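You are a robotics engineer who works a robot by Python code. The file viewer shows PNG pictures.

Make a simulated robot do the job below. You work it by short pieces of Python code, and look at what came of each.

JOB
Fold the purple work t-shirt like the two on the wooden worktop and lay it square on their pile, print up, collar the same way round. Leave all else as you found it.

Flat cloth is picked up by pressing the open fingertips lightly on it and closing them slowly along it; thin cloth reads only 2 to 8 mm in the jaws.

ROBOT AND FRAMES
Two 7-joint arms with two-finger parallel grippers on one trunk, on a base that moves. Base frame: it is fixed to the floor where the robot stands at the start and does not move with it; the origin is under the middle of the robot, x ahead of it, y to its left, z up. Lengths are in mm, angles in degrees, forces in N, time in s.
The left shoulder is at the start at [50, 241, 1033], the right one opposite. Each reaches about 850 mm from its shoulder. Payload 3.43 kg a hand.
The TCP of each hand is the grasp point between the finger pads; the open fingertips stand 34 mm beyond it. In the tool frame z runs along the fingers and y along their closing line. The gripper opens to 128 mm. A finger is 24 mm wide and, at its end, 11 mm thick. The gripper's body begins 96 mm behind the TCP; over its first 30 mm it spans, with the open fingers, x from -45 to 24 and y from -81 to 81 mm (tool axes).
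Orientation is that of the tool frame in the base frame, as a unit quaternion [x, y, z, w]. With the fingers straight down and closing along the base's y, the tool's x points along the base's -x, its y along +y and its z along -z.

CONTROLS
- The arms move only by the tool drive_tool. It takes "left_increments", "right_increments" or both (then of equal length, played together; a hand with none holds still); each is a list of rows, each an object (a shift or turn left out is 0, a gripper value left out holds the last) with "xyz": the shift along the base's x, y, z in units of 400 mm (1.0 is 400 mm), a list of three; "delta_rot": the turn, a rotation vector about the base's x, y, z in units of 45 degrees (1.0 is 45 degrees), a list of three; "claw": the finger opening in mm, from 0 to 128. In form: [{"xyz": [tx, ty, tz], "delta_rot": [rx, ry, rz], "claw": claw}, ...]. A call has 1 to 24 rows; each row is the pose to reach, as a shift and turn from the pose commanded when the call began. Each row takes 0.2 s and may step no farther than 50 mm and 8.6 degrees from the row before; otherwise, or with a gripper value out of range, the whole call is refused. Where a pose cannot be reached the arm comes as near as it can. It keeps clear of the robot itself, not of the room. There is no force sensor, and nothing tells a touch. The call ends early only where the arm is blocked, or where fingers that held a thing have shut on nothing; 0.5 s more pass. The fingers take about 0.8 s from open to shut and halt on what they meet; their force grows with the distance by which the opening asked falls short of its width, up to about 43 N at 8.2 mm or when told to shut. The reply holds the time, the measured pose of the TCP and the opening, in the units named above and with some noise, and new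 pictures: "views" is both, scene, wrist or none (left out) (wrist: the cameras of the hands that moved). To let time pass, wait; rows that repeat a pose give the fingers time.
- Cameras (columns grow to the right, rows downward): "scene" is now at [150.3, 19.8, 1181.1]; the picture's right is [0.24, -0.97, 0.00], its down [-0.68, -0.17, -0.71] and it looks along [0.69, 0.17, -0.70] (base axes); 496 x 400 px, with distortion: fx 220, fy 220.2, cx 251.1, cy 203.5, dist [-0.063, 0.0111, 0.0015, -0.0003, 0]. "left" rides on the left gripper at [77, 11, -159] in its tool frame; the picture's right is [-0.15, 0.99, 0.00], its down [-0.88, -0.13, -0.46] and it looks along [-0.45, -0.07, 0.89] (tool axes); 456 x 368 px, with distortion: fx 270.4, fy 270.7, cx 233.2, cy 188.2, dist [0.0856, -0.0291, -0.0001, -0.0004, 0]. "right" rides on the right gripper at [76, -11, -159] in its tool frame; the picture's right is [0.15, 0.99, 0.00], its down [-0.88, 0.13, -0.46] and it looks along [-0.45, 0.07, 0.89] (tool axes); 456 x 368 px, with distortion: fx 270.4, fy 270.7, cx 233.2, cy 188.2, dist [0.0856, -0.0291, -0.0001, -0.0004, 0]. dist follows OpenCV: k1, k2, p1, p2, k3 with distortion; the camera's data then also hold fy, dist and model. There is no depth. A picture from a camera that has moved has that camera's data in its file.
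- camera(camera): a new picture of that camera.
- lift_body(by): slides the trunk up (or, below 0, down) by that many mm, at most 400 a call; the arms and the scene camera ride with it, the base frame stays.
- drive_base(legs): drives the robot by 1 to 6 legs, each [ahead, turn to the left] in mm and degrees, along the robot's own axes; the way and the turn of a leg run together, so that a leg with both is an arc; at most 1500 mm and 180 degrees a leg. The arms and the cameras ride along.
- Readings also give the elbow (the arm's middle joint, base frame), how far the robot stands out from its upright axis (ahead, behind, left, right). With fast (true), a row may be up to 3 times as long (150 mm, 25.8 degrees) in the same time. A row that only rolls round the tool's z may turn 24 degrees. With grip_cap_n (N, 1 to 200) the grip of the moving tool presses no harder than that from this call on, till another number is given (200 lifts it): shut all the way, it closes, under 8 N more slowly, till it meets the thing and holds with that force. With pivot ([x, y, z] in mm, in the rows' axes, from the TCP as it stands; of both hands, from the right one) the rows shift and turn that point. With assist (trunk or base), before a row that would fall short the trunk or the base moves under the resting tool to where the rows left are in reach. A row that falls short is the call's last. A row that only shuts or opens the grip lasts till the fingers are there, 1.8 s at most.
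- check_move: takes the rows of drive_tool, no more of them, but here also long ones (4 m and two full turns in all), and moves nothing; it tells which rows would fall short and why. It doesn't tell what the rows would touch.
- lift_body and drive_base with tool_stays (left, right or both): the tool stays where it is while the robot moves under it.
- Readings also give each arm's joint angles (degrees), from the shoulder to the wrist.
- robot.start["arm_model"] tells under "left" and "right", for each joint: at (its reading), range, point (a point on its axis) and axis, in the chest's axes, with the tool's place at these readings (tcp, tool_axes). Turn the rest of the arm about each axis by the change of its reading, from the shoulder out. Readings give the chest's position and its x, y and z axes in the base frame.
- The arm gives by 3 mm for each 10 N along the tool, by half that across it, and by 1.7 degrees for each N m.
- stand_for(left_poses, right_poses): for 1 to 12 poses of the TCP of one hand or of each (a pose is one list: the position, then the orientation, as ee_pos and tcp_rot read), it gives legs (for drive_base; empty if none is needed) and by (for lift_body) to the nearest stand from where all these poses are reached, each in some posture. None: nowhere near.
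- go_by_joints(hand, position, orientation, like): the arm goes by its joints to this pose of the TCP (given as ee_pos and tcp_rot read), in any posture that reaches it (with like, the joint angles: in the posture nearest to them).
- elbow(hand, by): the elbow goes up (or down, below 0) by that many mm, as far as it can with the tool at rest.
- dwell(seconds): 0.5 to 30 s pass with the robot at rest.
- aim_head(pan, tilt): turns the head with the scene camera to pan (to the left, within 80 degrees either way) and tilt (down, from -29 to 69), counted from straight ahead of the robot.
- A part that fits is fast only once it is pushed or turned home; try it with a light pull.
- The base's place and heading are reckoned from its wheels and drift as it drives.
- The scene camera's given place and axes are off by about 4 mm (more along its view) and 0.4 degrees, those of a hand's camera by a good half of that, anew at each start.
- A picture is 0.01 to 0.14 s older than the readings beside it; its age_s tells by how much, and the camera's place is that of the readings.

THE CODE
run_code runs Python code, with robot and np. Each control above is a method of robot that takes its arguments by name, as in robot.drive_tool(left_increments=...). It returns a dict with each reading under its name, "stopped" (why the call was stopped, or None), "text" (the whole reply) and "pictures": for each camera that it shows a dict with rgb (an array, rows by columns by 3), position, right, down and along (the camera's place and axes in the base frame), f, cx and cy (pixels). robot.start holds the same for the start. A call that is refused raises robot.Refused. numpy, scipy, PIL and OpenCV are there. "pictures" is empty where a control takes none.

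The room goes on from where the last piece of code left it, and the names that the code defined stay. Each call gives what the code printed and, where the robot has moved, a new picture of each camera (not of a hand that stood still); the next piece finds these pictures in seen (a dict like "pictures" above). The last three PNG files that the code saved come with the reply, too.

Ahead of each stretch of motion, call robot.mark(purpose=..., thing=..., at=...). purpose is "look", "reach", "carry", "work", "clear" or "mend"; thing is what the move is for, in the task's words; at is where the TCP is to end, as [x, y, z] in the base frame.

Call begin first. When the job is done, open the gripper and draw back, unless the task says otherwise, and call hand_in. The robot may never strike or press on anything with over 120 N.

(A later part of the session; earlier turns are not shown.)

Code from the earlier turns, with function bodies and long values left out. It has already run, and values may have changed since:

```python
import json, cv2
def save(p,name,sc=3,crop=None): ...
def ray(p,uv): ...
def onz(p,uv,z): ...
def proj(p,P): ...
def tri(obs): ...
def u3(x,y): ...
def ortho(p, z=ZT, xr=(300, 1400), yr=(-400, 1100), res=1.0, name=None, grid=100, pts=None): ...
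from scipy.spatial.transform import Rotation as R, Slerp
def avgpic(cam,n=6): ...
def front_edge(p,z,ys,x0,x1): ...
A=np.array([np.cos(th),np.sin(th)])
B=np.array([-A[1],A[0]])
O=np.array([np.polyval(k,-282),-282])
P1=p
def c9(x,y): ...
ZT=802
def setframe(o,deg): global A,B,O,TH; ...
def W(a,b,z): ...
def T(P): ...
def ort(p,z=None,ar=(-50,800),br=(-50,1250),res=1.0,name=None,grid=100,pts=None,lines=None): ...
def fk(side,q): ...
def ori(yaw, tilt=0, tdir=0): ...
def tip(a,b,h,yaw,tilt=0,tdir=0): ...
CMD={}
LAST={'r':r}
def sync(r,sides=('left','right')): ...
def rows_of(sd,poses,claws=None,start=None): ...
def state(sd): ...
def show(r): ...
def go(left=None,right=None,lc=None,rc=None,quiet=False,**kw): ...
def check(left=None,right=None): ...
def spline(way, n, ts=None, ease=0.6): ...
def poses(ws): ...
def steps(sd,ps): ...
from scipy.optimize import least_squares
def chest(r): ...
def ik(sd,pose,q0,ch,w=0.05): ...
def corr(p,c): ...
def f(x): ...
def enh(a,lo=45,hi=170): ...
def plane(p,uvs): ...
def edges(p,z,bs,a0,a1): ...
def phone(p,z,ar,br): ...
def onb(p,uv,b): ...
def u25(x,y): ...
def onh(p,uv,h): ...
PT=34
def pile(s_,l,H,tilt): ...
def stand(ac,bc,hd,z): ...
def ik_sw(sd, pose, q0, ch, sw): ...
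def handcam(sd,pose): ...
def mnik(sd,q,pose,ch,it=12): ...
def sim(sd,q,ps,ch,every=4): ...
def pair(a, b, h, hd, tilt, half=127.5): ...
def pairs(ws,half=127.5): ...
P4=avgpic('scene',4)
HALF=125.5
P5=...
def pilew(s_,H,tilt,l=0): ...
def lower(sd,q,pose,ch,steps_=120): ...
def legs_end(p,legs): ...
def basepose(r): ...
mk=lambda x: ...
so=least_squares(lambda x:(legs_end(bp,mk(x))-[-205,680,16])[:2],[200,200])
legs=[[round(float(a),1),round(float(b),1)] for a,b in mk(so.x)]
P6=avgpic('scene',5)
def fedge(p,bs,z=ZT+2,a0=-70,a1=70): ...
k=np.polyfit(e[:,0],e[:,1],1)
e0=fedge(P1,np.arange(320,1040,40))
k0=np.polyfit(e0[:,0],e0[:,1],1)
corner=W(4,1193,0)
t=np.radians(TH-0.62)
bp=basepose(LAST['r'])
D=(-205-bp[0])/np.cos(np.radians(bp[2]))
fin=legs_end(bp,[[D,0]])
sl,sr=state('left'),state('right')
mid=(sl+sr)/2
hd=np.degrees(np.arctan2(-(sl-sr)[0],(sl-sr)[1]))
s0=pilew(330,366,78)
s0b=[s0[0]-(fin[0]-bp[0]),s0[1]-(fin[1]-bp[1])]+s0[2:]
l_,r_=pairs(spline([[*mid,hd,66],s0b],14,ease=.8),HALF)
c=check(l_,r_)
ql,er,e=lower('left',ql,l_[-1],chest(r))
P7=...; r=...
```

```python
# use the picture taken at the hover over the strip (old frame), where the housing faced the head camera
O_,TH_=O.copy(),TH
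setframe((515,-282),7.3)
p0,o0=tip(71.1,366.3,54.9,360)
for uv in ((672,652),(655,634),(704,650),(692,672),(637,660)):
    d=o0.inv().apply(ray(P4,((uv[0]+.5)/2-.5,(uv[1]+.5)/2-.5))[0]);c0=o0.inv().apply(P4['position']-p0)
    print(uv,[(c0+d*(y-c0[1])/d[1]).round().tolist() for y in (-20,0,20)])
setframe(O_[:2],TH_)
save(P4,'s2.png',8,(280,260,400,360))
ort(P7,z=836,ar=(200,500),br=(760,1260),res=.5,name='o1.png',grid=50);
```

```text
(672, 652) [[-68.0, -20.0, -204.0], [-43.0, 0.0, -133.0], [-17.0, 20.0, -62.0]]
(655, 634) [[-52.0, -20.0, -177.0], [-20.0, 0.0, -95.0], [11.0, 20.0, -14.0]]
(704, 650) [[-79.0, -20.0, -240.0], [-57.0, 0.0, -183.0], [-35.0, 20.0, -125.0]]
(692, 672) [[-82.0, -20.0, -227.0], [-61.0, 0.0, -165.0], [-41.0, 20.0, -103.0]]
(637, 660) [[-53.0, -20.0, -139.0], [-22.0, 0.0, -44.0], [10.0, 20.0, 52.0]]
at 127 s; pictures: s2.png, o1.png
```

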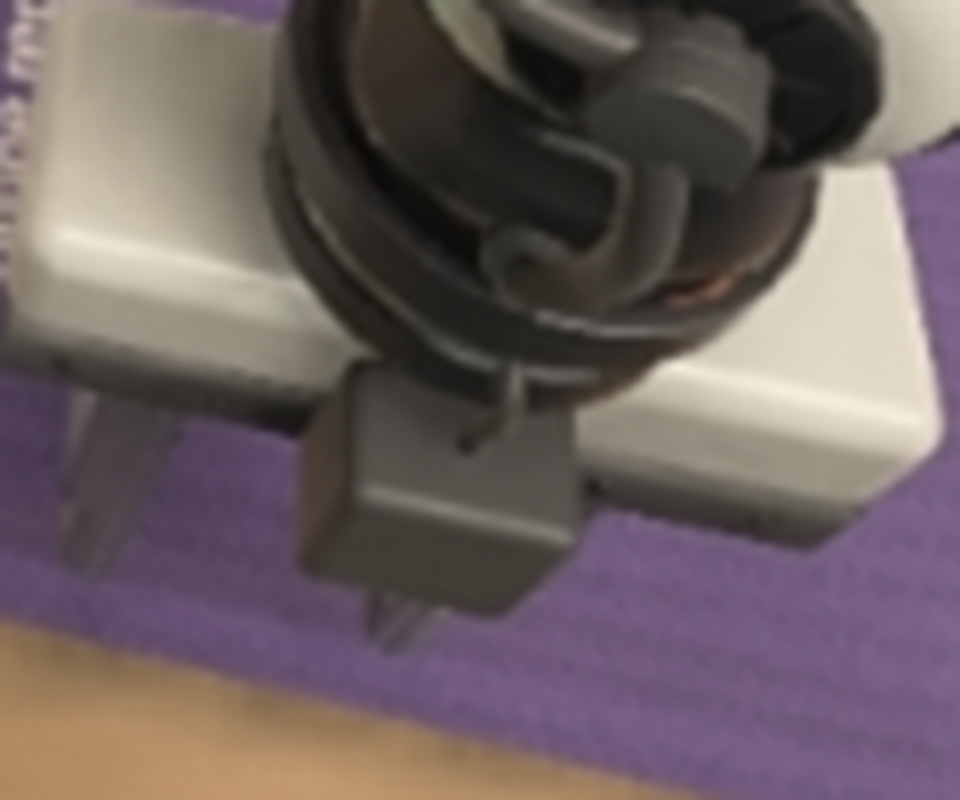

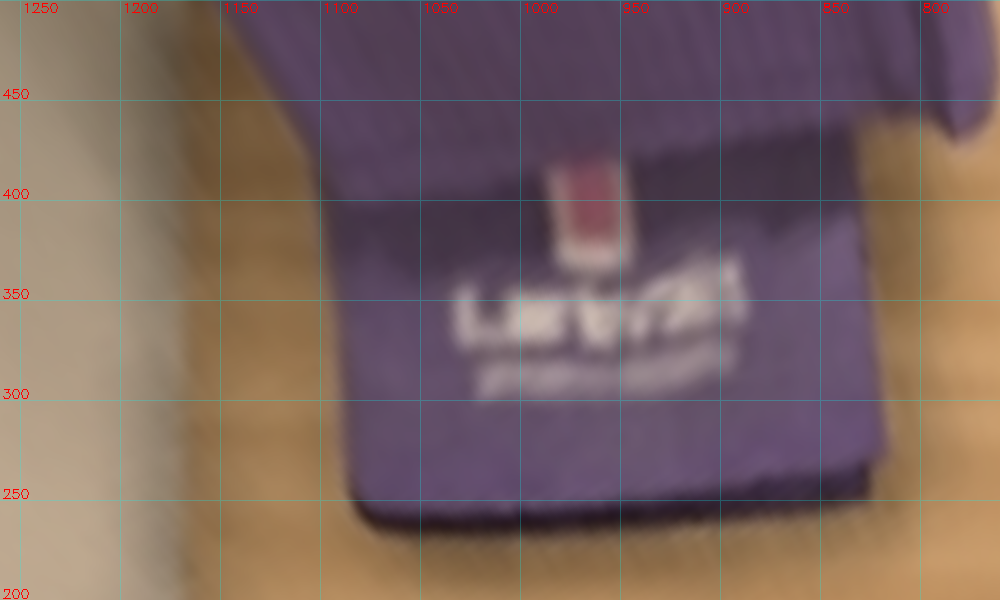

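```python
r=robot.drive_base(legs=[[233,0]]);LAST['r']=r;sync(r);show(r);print(basepose(r),r['stands out'])
P8=avgpic('scene',6);save(P8,'s1.png',3)
ort(P8,z=836,ar=(200,800),br=(760,1260),res=.5,name='o1.png',grid=50)
e=fedge(P8,np.arange(680,1160,40));k=np.polyfit(e[:,0],e[:,1],1);print(e.T,np.degrees(k[0]))
print(phone(P8,836,(330,520),(880,1060)))
```

```text
t 129.7 stopped None chest z 1226.1
left tip [ 568.9 1113.3  399.1] cmd [ 568.9 1113.3  399.1] rot err 0.0 grip 6.4 q [69.0, 11.6, -26.6, 55.3, -154.5, 39.5, -83.2] elbow [  32. 1068. 1133.]
right tip [596.1 864.1 399.5] cmd [596.1 864.1 399.5] rot err 0.0 grip 6.2 q [109.9, -0.9, -123.6, 56.4, -138.8, 56.0, 9.4] elbow [ 190.  578. 1321.]
[-204.8488698   684.10182842   17.48086627] [870.0, 280.0, 360.0, 300.0]
[[ 680.   720.   760.   800.   840.   880.   920.   960.  1000.  1040.
  1080.  1120. ]
 [   4.     0.5    0.5    1.     1.     1.     0.5    0.5    0.5    0.
     1.     0. ]] -0.23789768591533297
(np.float64(409.3), np.float64(966.1))
at 130 s; pictures: scene, right, left, s1.png, o1.png
```

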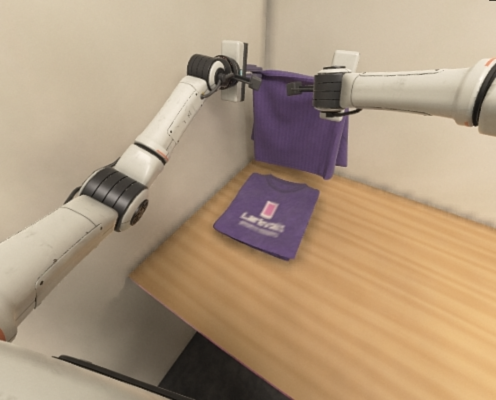

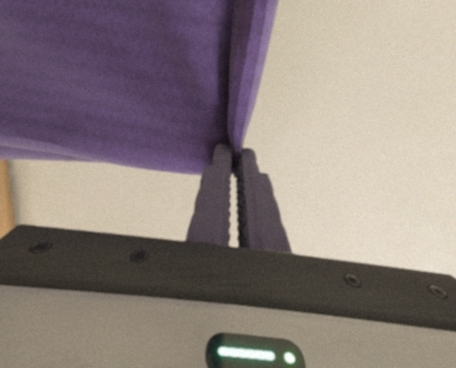

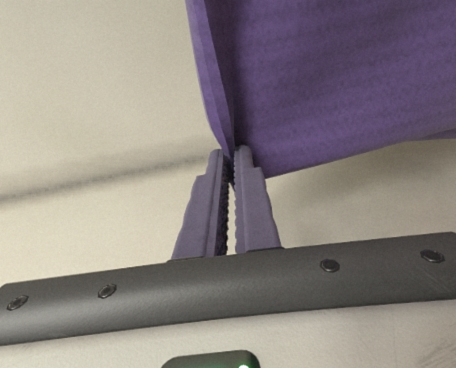

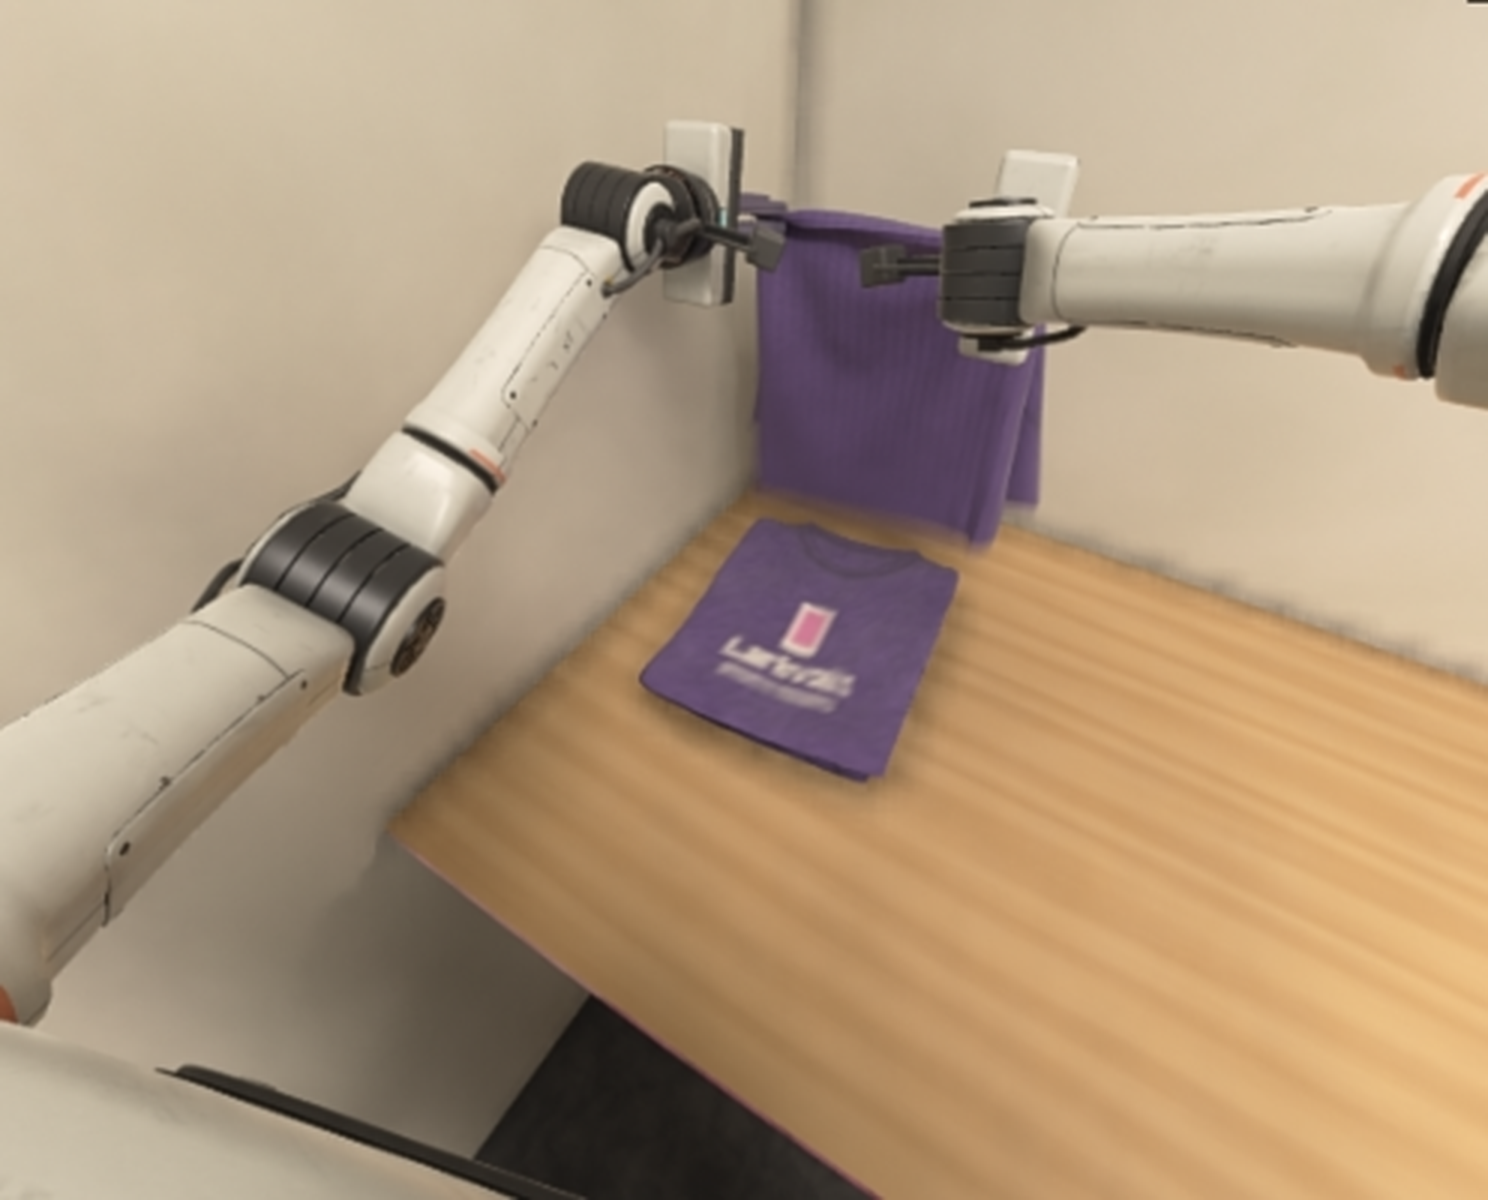

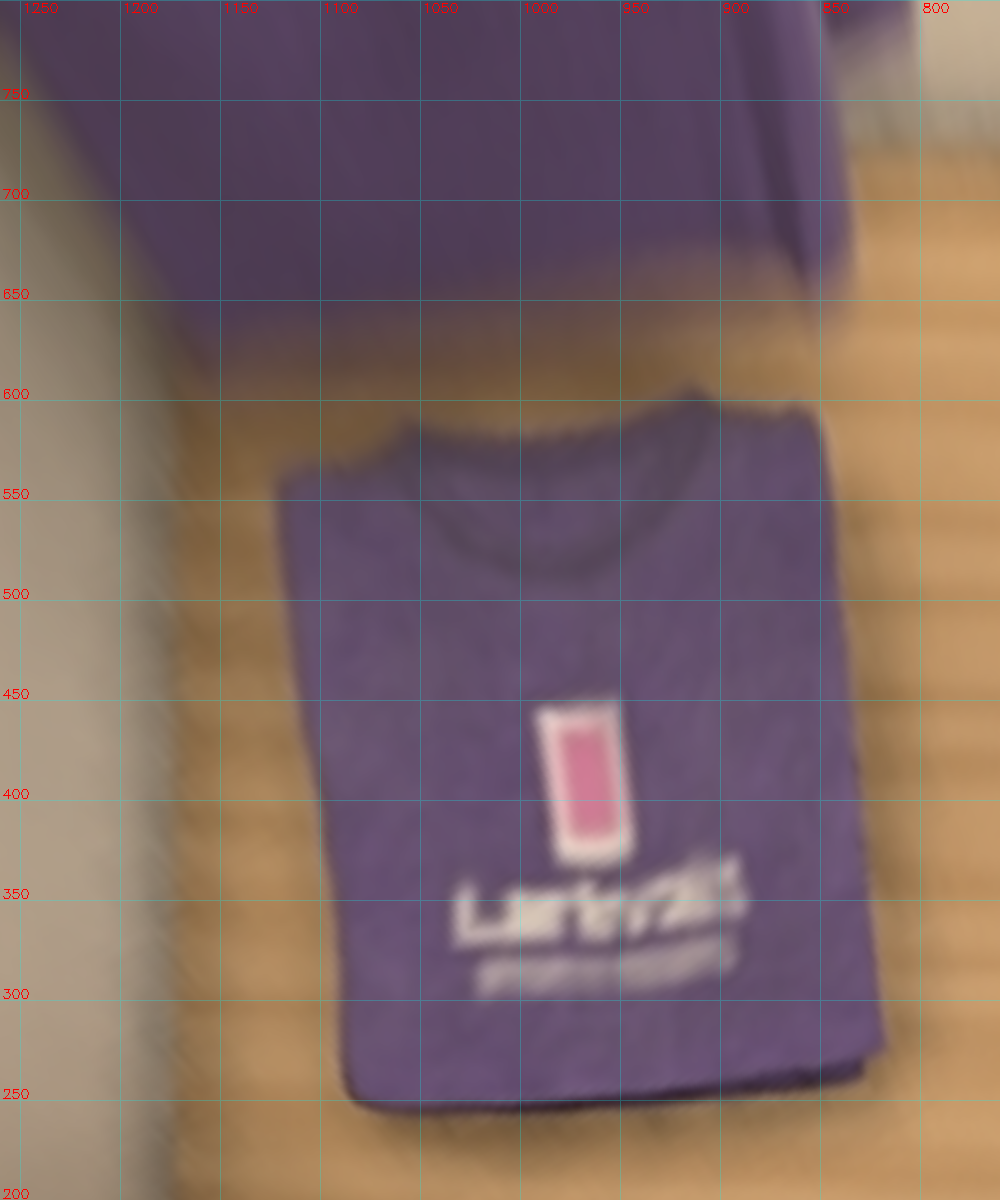

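```python
PN=np.array([255,953.]);PH=5.9
def SL(P):
    q=T(P)[0];t=np.radians(PH);d=q[:2]-PN
    return np.array([d@[np.cos(t),np.sin(t)],d@[-np.sin(t),np.cos(t)],q[2]-ZT-PT]).round(1)
P9=avgpic('scene',2);save(enh(P9['rgb'],30,190),'s2.png',8,(230,60,370,200))
print(SL(CMD['left'][0]+34*CMD['left'][1].apply([0,0,1])),SL(CMD['right'][0]+34*CMD['right'][1].apply([0,0,1])))
for nm,uv in dict(hemL=(763,485),hemR=(985,545),hemMid=(880,515),colR=(1038,505),colL=(754,420)).items():
    print(nm,[SL(onz(P9,u3(*uv),ZT+h)).tolist() for h in (85,95,110)])
```

```text
[328.7 127.2 365.1] [ 330.2 -123.5  365.5]
hemL [[325.1, 133.5, 51.0], [311.4, 127.2, 61.0], [290.9, 117.8, 76.0]]
hemR [[325.2, -156.5, 51.0], [311.5, -156.8, 61.0], [291.0, -157.2, 76.0]]
hemMid [[327.9, -25.6, 51.0], [314.1, -28.5, 61.0], [293.5, -33.0, 76.0]]
colR [[438.4, -202.6, 51.0], [422.4, -201.9, 61.0], [398.3, -200.9, 76.0]]
colL [[478.1, 219.3, 51.0], [461.3, 211.2, 61.0], [436.0, 199.2, 76.0]]
at 132 s; pictures: s2.png
```

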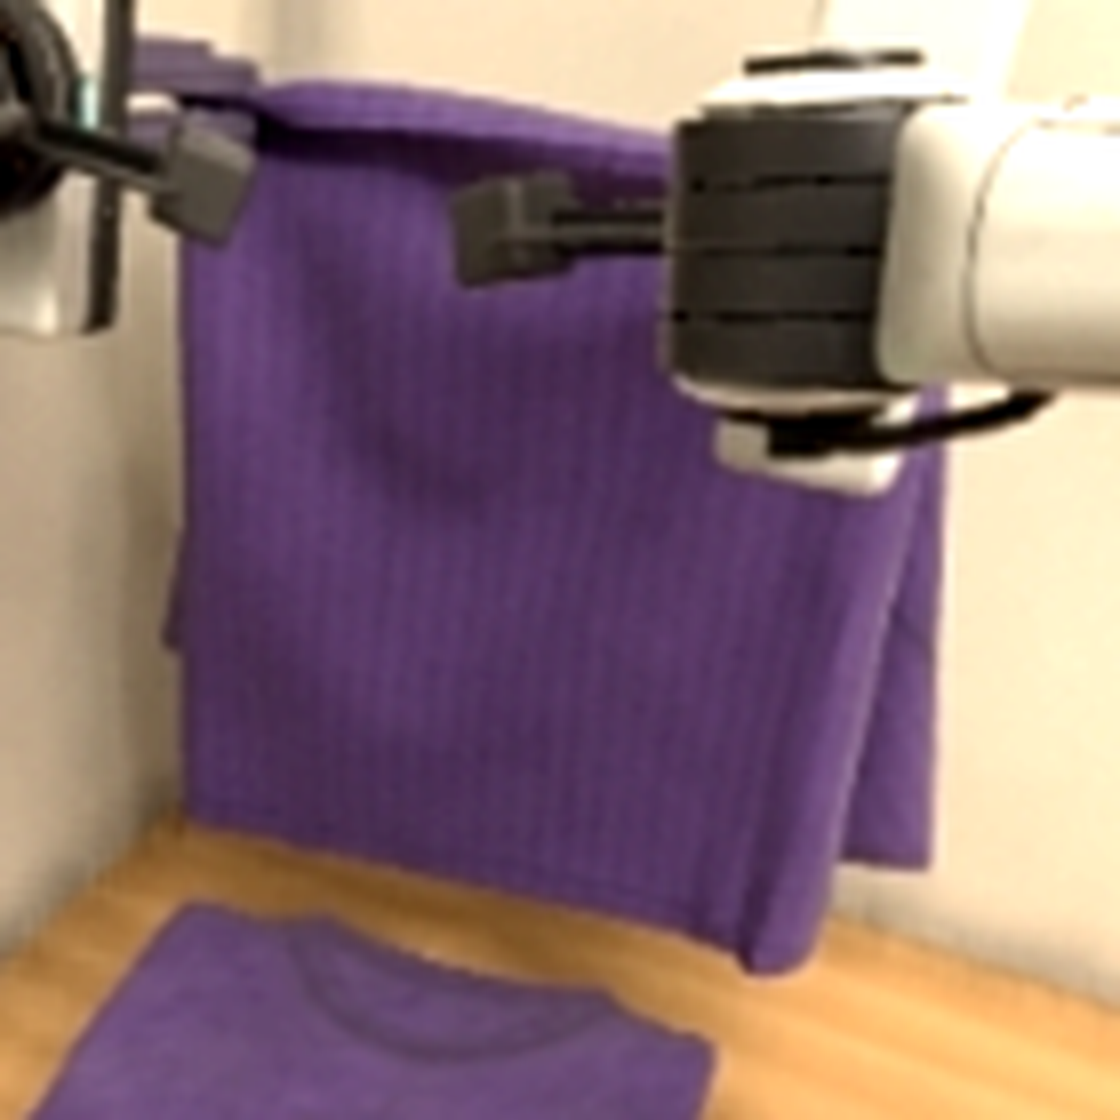

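```python
r=LAST['r'];bp=basepose(r)
legs=[[-128,0],[0,-round(float(bp[2]),1)]];fin=legs_end(bp,legs);print(fin)
ch=stand(*fin,chest(r)[0][2])
# hands relative to the robot, carried into the new stand
def rel(sd):
    c,Rc=chest(r);p,o=CMD[sd]
    dR=R.from_matrix(ch[1]@Rc.T);return ch[0]+dR.apply(p-c),dR*o
for sd in ('left','right'):
    p,o=rel(sd);print(T(p+34*o.apply([0,0,1]))[0]-[0,0,ZT])
pl_,pr_=rel('left'),rel('right')
tl=T(pl_[0]+34*pl_[1].apply([0,0,1]))[0];tr=T(pr_[0]+34*pr_[1].apply([0,0,1]))[0]
mid=(tl+tr)/2-[0,0,ZT];hd=np.degrees(np.arctan2(-(tl-tr)[0],(tl-tr)[1]));print(mid,hd)
BC=fin[1]
w=spline([[*mid,hd,78],[250,BC,385,0,52],[-20,BC,365,0,5]],20)
l_,r_=pairs(w,HALF)
ql=sim('left',r['left_joint angles'],l_,ch,4);qr=sim('right',r['right_joint angles'],r_,ch,4)
w=spline([[-20,BC,365,0,5],[-25,BC,300,0,5],[50,BC,275,0,5],[140,BC,185,0,3],[240,BC,85,0,0],[318,BC,12,0,0]],20)
l_,r_=pairs(w,HALF)
ql=sim('left',ql,l_,ch,4);qr=sim('right',qr,r_,ch,4)
```

```text
[-326.93748641  645.65225502   -0.01913373]
[540.07043385 822.33749587 399.61003886]
[491.13021113 576.48086384 399.96442718]
[515.60032249 699.40917986 399.78723302] -11.258136903068497
   left 3 0 [66, 22, -40, 83, -161, 60, -57] elbow [-2, 989, 1122]
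   left 7 0 [66, 21, -41, 108, -160, 97, -46] elbow [-1, 984, 1122]
   left 11 0 [90, 31, -57, 121, -118, 113, -17] elbow [-3, 1034, 1236]
   left 15 0 [106, 34, -63, 122, -80, 113, -1] elbow [-23, 1046, 1306]
   left 19 0 [106, 33, -61, 121, -62, 113, 6] elbow [-22, 1043, 1309]
   right 3 0 [119, 12, -123, 82, -138, 59, 12] elbow [-3, 355, 1364]
   right 7 0 [131, 28, -121, 107, -123, 61, 4] elbow [-56, 275, 1402]
   right 11 0 [142, 35, -114, 121, -93, 70, -6] elbow [-106, 242, 1428]
   right 15 0 [145, 37, -107, 122, -63, 81, -12] elbow [-125, 232, 1435]
   right 19 0 [145, 38, -104, 121, -48, 87, -13] elbow [-124, 230, 1433]
   left 3 0 [98, 36, -66, 130, -70, 108, 8] elbow [-20, 1055, 1272]
   left 7 0 [90, 35, -73, 113, -87, 105, -13] elbow [-12, 1050, 1234]
   left 11 0 [82, 29, -80, 89, -99, 95, -31] elbow [3, 1017, 1189]
   left 15 0 [77, 14, -83, 54, -102, 85, -51] elbow [21, 944, 1161]
   left 19 9 [75, -3, -83, 16, -102, 77, -71] elbow [22, 851, 1151]
   right 3 0 [140, 38, -109, 130, -56, 77, -7] elbow [-107, 230, 1418]
   right 7 0 [128, 33, -116, 113, -67, 74, -20] elbow [-57, 253, 1384]
   right 11 0 [110, 24, -121, 89, -71, 68, -33] elbow [0, 296, 1317]
   right 15 0 [93, 11, -120, 54, -69, 69, -52] elbow [31, 362, 1234]
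   right 19 8 [78, -7, -117, 8, -66, 74, -75] elbow [20, 461, 1155]
at 132 s; pictures: none, as the robot has not moved
```

```python
robot.mark(purpose="mend",thing="purple work t-shirt, set it down print-down to re-tuck the sleeves",at=tip(318,741,12,270)[0].round().tolist())
bp=basepose(LAST['r'])
r=robot.drive_base(legs=[[-232,0],[0,-round(float(bp[2]),1)]]);LAST['r']=r;sync(r);show(r);bp=basepose(r);print(bp)
r=robot.elbow(hand='left',by=150);LAST['r']=r;show(r)
Pa=avgpic('scene',3);save(Pa,'s1.png',3)
e=fedge(Pa,np.arange(480,1160,40));k=np.polyfit(e[:,0],e[:,1],1);print(e.T,np.degrees(k[0]))
print(phone(Pa,836,(330,520),(880,1060)))
```

```text
t 135.4 stopped None chest z 1226.1
left tip [440.8 792.4 398.9] cmd [440.8 792.4 398.9] rot err 0.0 grip 6.4 q [68.9, 11.6, -26.6, 55.5, -154.6, 39.5, -83.0] elbow [ -84.  910. 1133.]
right tip [392.7 546.5 399.9] cmd [392.7 546.5 399.9] rot err 0.0 grip 6.2 q [109.8, -0.9, -123.5, 56.3, -138.9, 56.0, 9.3] elbow [ -80.  396. 1321.]
[-425.71867556  614.72330939    0.06196997]
t 138.0 stopped None chest z 1226.2
left tip [440.9 792.5 398.2] cmd [440.8 792.4 398.9] rot err 0.4 grip 6.4 q [102.4, 24.5, -110.9, 55.8, -143.4, 17.6, -15.6] elbow [ -92.  968. 1281.]
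right tip [392.8 546.6 399.8] cmd [392.7 546.5 399.9] rot err 0.0 grip 6.2 q [109.8, -0.9, -123.6, 56.3, -138.9, 56.0, 9.4] elbow [ -80.  396. 1321.]
[[ 480.   520.   560.   600.   640.   680.   720.   760.   800.   840.
   880.   920.   960.  1000.  1040.  1080.  1120. ]
 [  -1.5   -1.    -1.    -1.5   -1.    -1.5   -1.    -1.5   -1.    -1.
    -1.    -1.    -1.    -0.5   -0.5   -1.    -1. ]] 0.04915079124896768
(np.float64(406.0), np.float64(963.6))
at 138 s; pictures: scene, right, left, s1.png
```

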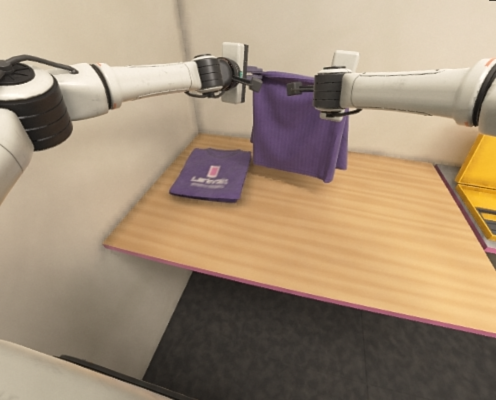

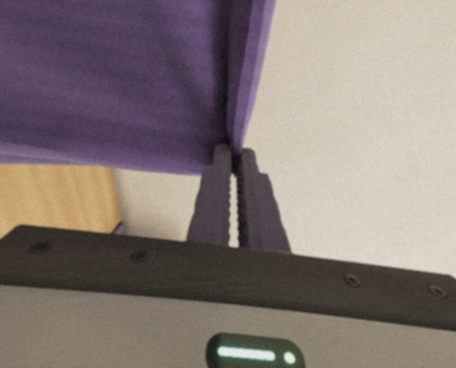

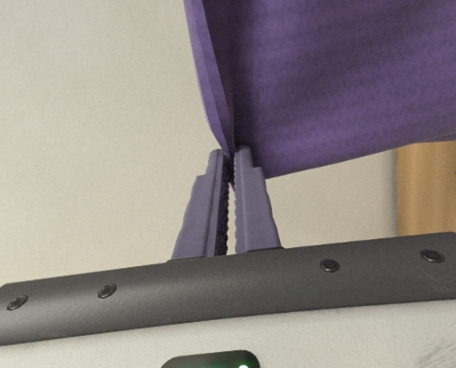

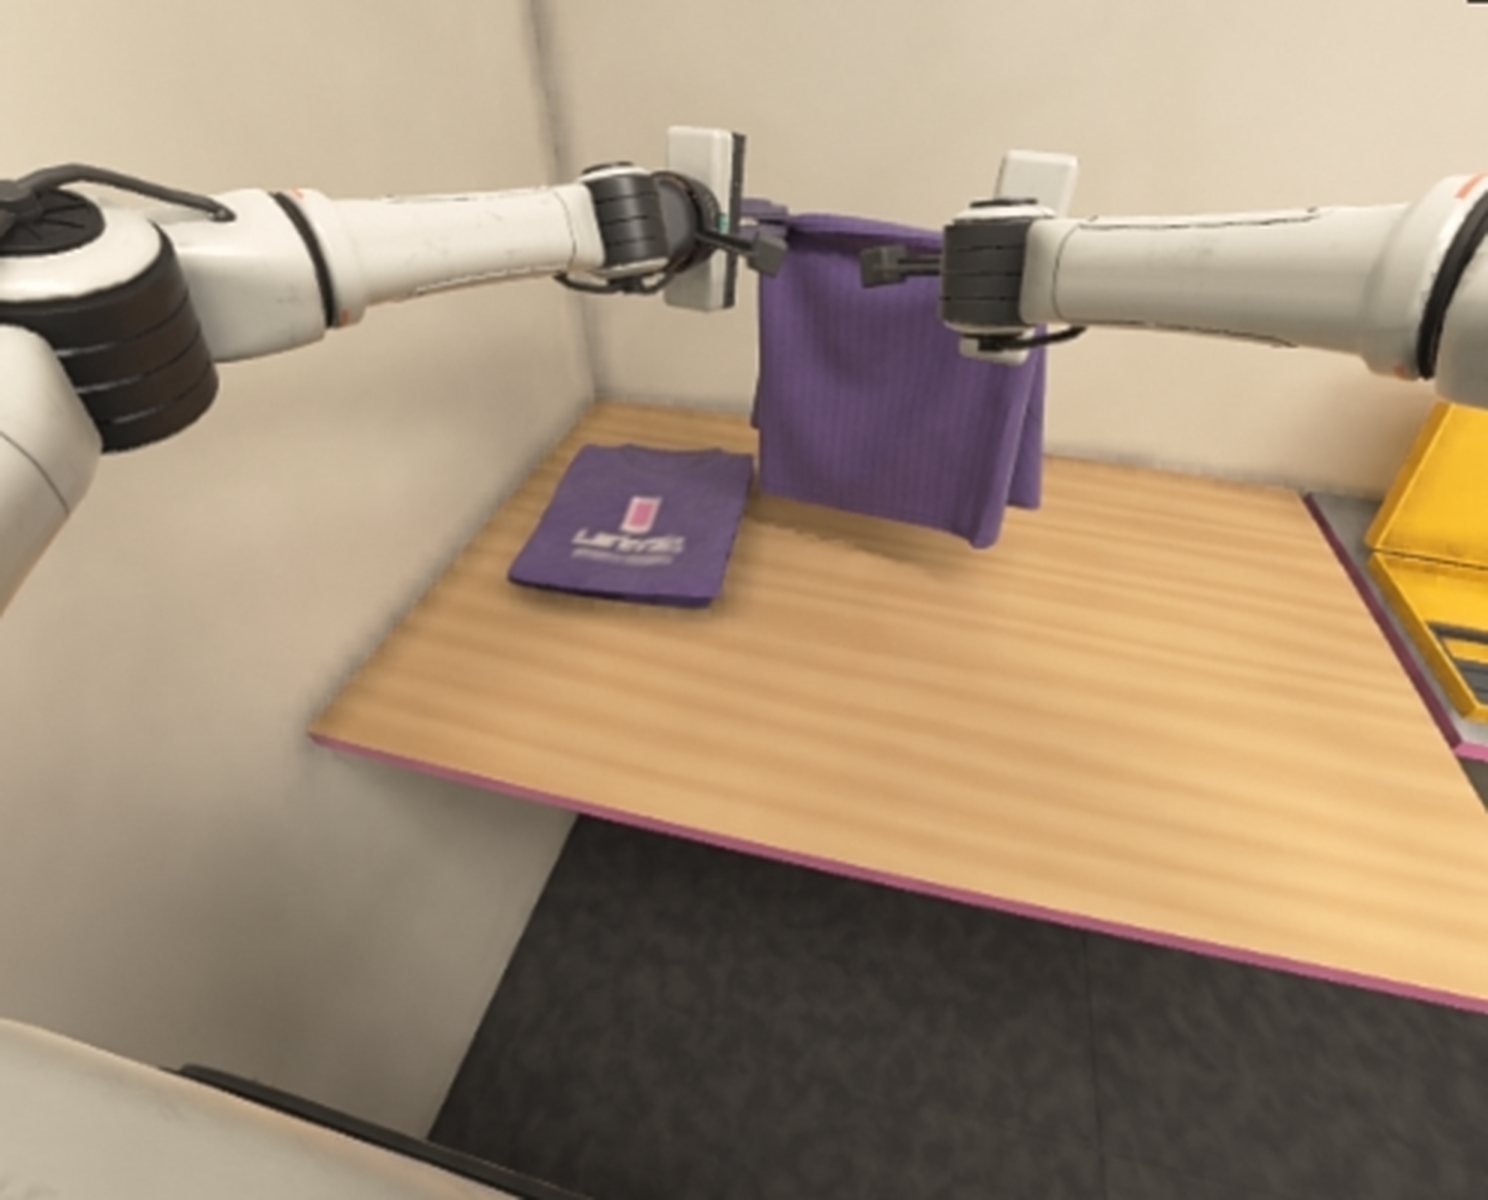

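```python
r=LAST['r'];BC=615
sl,sr=state('left'),state('right');mid=(sl+sr)/2;hd=np.degrees(np.arctan2(-(sl-sr)[0],(sl-sr)[1]))
w=spline([[*mid,hd,78],[150,BC+8,385,-2,42],[-70,BC,368,0,8],[-100,BC,335,0,3],[-100,BC,285,0,2]],24,ease=.6)
l_,r_=pairs(w,HALF);print(steps('left',l_),steps('right',r_))
ql=sim('left',r['left_joint angles'],l_,chest(r),4)
c=check(l_,r_)
if 'every row' in c['text']:
    r=go(l_,r_)
    Pa=avgpic('scene',3);save(Pa,'s1.png',3)
```

```text
(np.float64(32.971179000569705), np.float64(5.288759554868528)) (np.float64(31.13253877148706), np.float64(5.288759554868532))
   left 3 0 [112, 30, -114, 77, -134, 34, -17] elbow [-116, 997, 1322]
   left 7 0 [124, 33, -114, 96, -116, 54, -18] elbow [-147, 1012, 1368]
   left 11 0 [133, 35, -109, 108, -92, 72, -19] elbow [-177, 1019, 1401]
   left 15 0 [138, 36, -103, 113, -67, 85, -17] elbow [-196, 1023, 1417]
   left 19 0 [137, 38, -102, 119, -53, 88, -13] elbow [-196, 1030, 1411]
   left 23 0 [131, 38, -106, 125, -60, 81, -10] elbow [-179, 1031, 1391]
every row is in reach
t 144.0 stopped None chest z 1225.8
left tip [-99.9 740.9 285.4] cmd [-100.   740.5  285. ] rot err 0.1 grip 6.0 q [130.2, 38.1, -104.9, 124.6, -60.0, 82.0, -9.6] elbow [-177. 1033. 1387.]
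right tip [-99.5 489.9 285. ] cmd [-100.   489.5  285. ] rot err 0.2 grip 4.8 q [131.6, 37.5, -106.4, 124.7, -59.5, 81.0, -9.9] elbow [-180.  200. 1392.]
at 144 s; pictures: scene, right, left, s1.png
```

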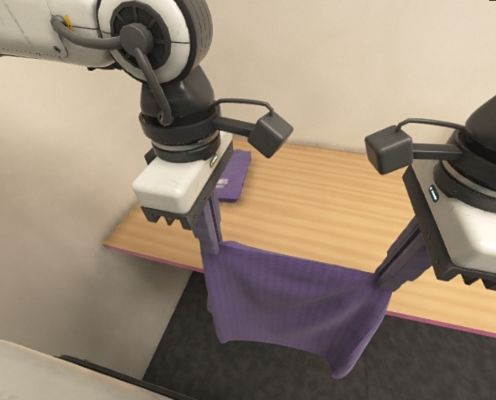

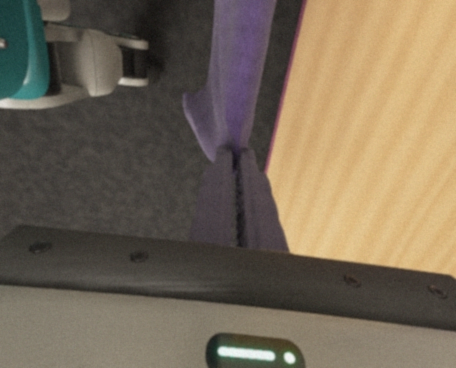

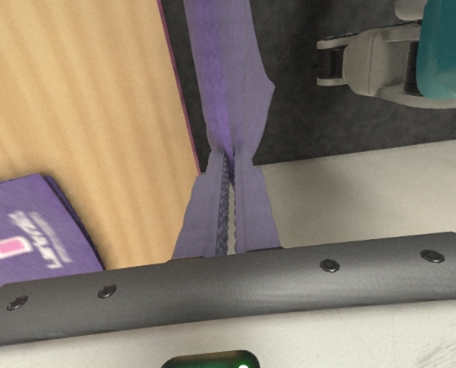

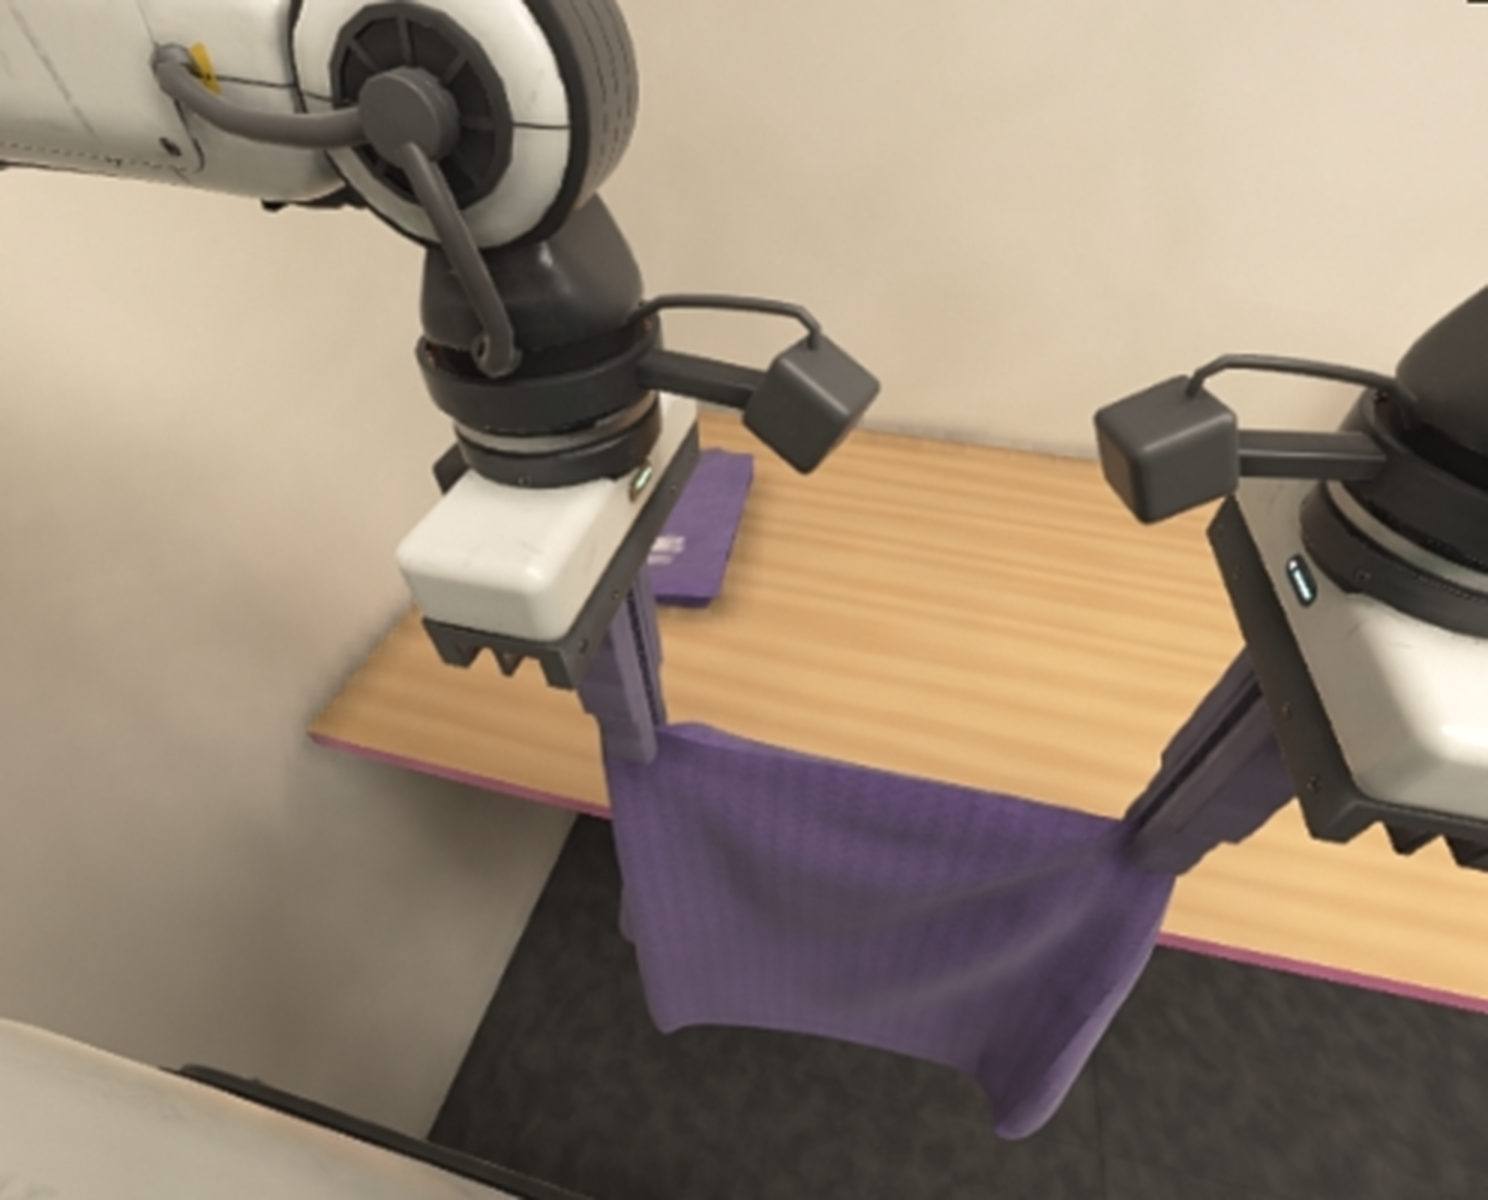

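```python
r=robot.drive_base(legs=[[122,0]]);LAST['r']=r;sync(r);show(r);print(basepose(r))
sl,sr=state('left'),state('right');mid=(sl+sr)/2;hd=np.degrees(np.arctan2(-(sl-sr)[0],(sl-sr)[1]))
w=spline([[*mid,hd,2],[70,BC,256,0,2],[145,BC,180,0,2],[240,BC,86,0,3],[326,BC,14,0,4]],18,ease=.5)
l_,r_=pairs(w,HALF-1);print(steps('left',l_),steps('right',r_))
c=check(l_,r_)
if 'every row' in c['text']:
    r=go(l_,r_)
    Pa=avgpic('scene',5);save(Pa,'s1.png',3)
    ort(Pa,z=812,ar=(-100,450),br=(300,930),res=.6,name='o1.png',grid=50)
```

```text
t 146.8 stopped None chest z 1225.7
left tip [ 27.6 740.6 283.8] cmd [ 27.6 740.6 283.8] rot err 0.0 grip 6.0 q [130.0, 38.0, -104.9, 124.5, -60.0, 82.0, -9.7] elbow [ -52. 1032. 1387.]
right tip [ 27.8 489.6 283.8] cmd [ 27.8 489.6 283.8] rot err 0.0 grip 4.8 q [131.5, 37.5, -106.4, 124.5, -59.4, 81.0, -10.0] elbow [ -55.  201. 1392.]
[-297.82434546  614.94764614    0.02146894]
(np.float64(28.67349897648173), np.float64(0.4630493243160534)) (np.float64(28.673498976481728), np.float64(0.36113267499136725))
every row is in reach
t 151.1 stopped None chest z 1225.6
left tip [321.6 739.7  16.2] cmd [326.  739.5  14. ] rot err 0.3 grip 6.0 q [84.6, 7.5, -114.3, 42.5, -77.3, 66.0, -55.7] elbow [  56.  878. 1188.]
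right tip [322.  490.9  16. ] cmd [326.  490.5  14. ] rot err 0.3 grip 4.8 q [85.0, 7.5, -115.5, 42.9, -76.2, 65.2, -55.5] elbow [  57.  352. 1190.]
at 151 s; pictures: scene, right, left, s1.png, o1.png
```

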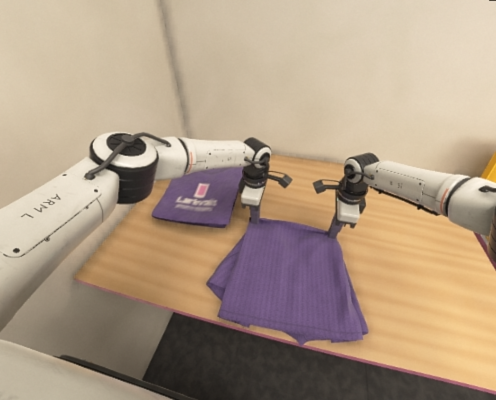

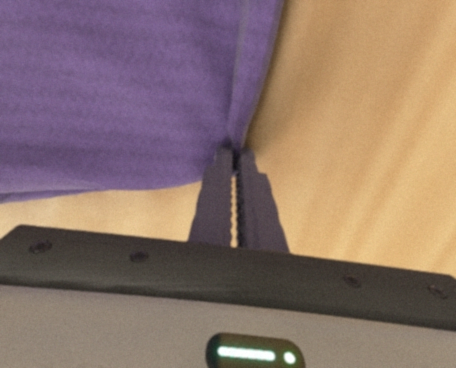

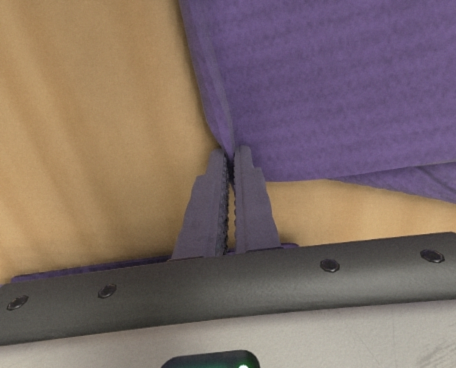

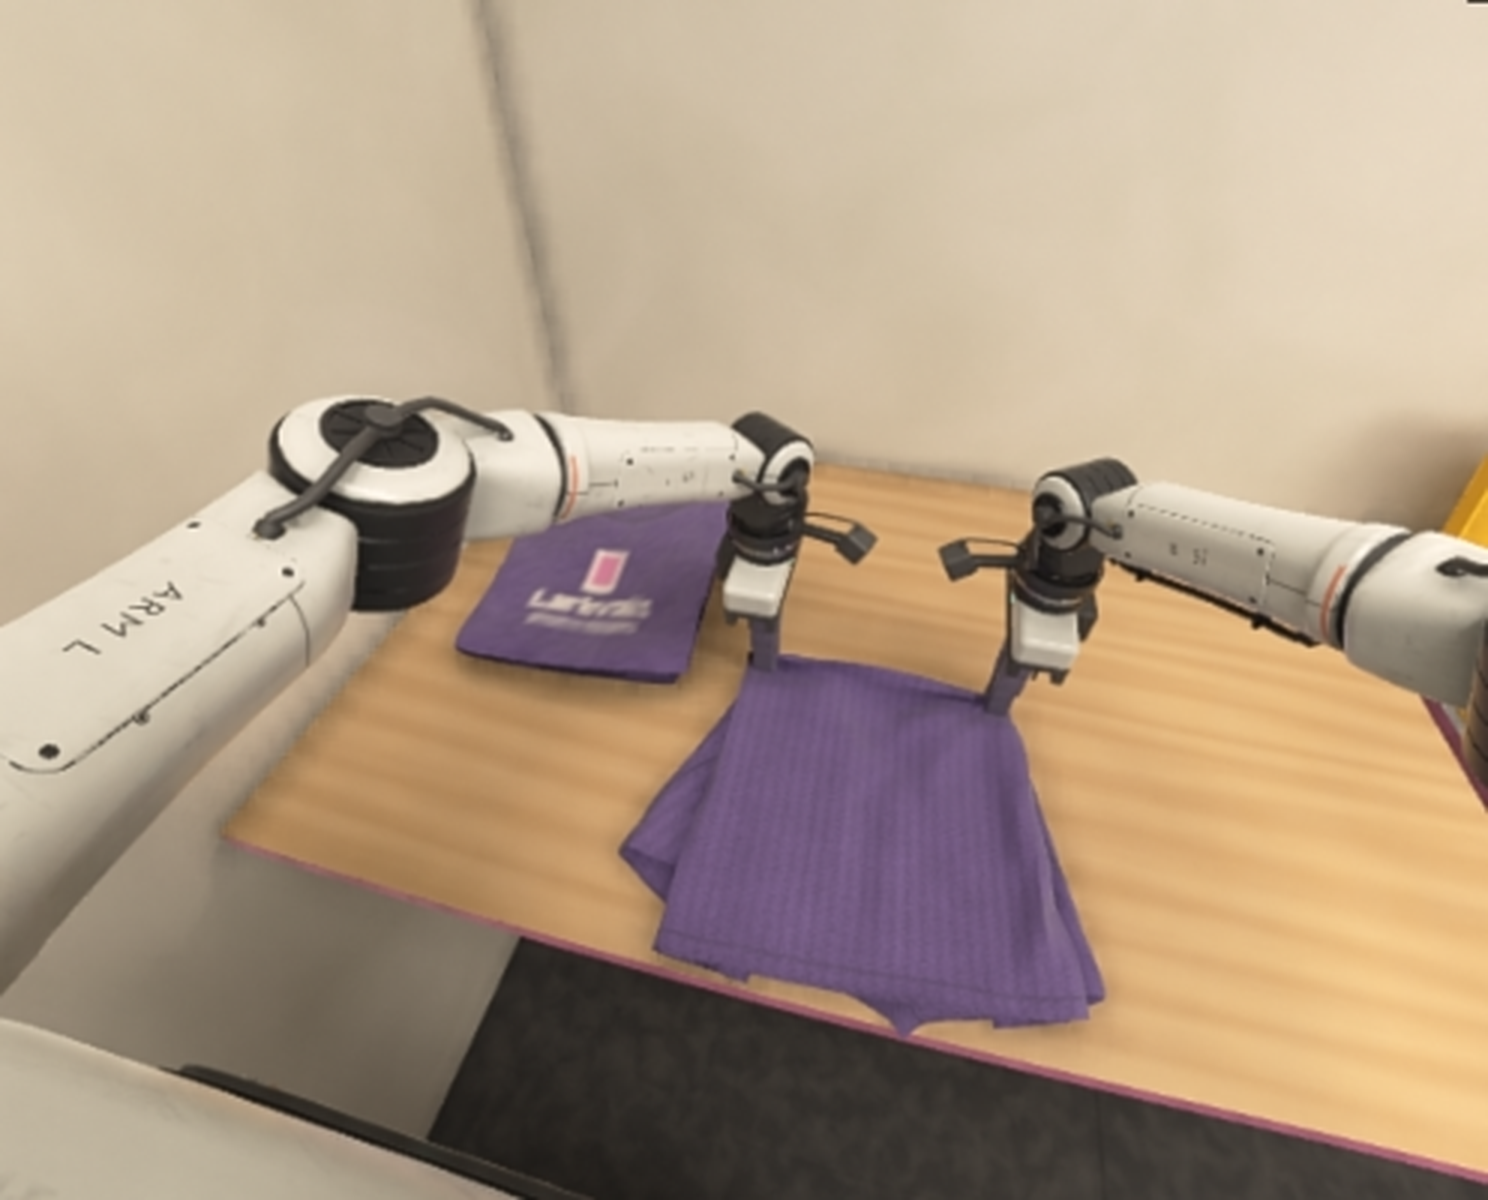

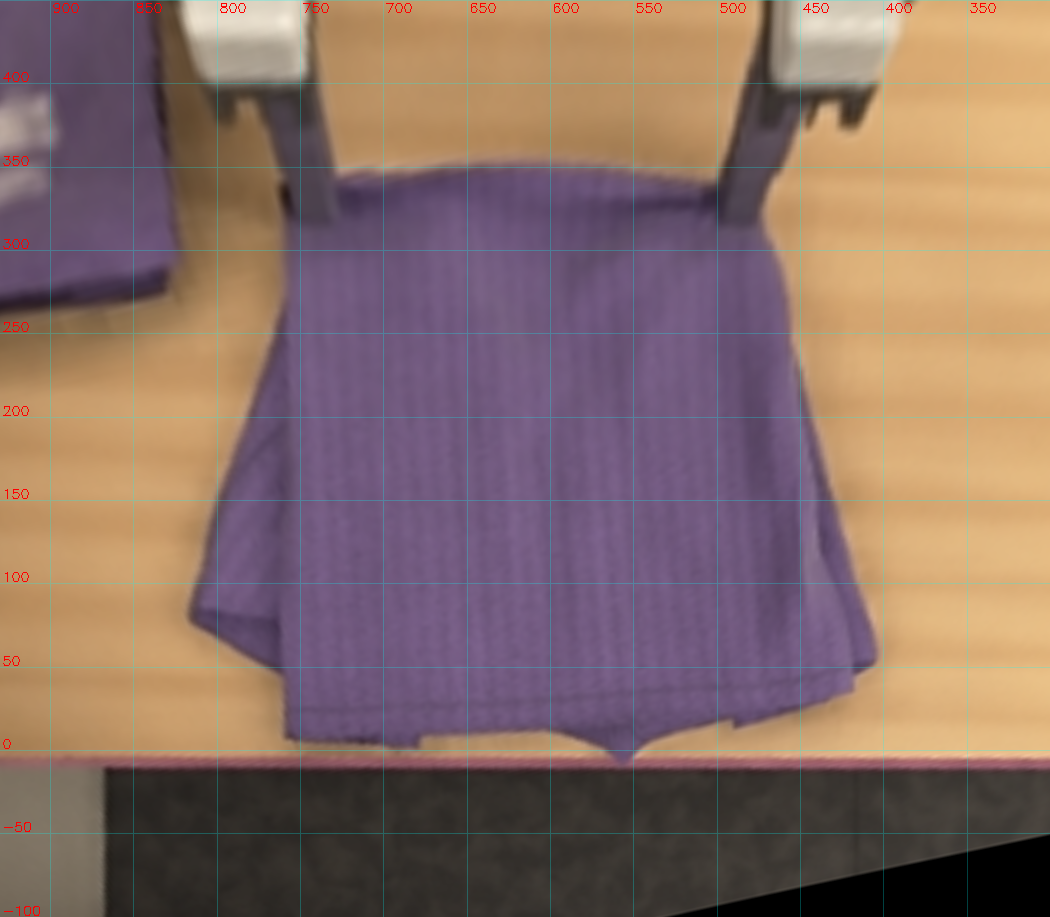

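```python
r=LAST['r']
seq=[(0,14,4,14),(4,17,6,26),(8,26,8,36),(8,48,8,44)]
pl=[tip(326+d,739.5,h,270,t) for d,h,t,c in seq];pr=[tip(326+d,490.5,h,90,t) for d,h,t,c in seq];cl=[q[3] for q in seq]
n=10
wl=spline([[334,739.5,48,270,8,0],[300,740,72,270,6,0],[52,746,60,270,0,0]],n,ease=.3)
wr=spline([[334,490.5,48,90,8,0],[300,484,72,90,6,0],[76,440,60,90,0,0]],n,ease=.3)
c=check(pl+poses(wl),pr+poses(wr));print(steps('left',pl+poses(wl)))
if 'every row' in c['text']:
    r=go(pl+poses(wl),pr+poses(wr),cl+[50]*n,cl+[50]*n)
    Pa=avgpic('scene',4);La=avgpic('left',5);Ra=avgpic('right',5)
    save(Pa,'s1.png',2.5)
    ort(La,z=812,ar=(-60,220),br=(600,860),res=.3,name='o1.png',grid=50)
    ort(Ra,z=812,ar=(-60,220),br=(340,600),res=.3,name='o2.png',grid=50)
```

```text
every row is in reach
(np.float64(32.825141026128534), np.float64(2.000000000000001))
t 159.4 stopped None chest z 1225.8
left tip [ 48.6 746.2  61.3] cmd [ 52. 746.  60.] rot err 0.5 grip 50.2 q [104.3, 31.9, -124.9, 122.1, -94.5, 60.4, -2.4] elbow [  14. 1006. 1282.]
right tip [ 72.7 439.6  60.9] cmd [ 76. 440.  60.] rot err 0.4 grip 49.6 q [103.9, 40.4, -125.2, 119.6, -93.9, 62.0, -13.0] elbow [  -9.  185. 1274.]
at 159 s; pictures: scene, right, left, s1.png, o1.png, o2.png
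```

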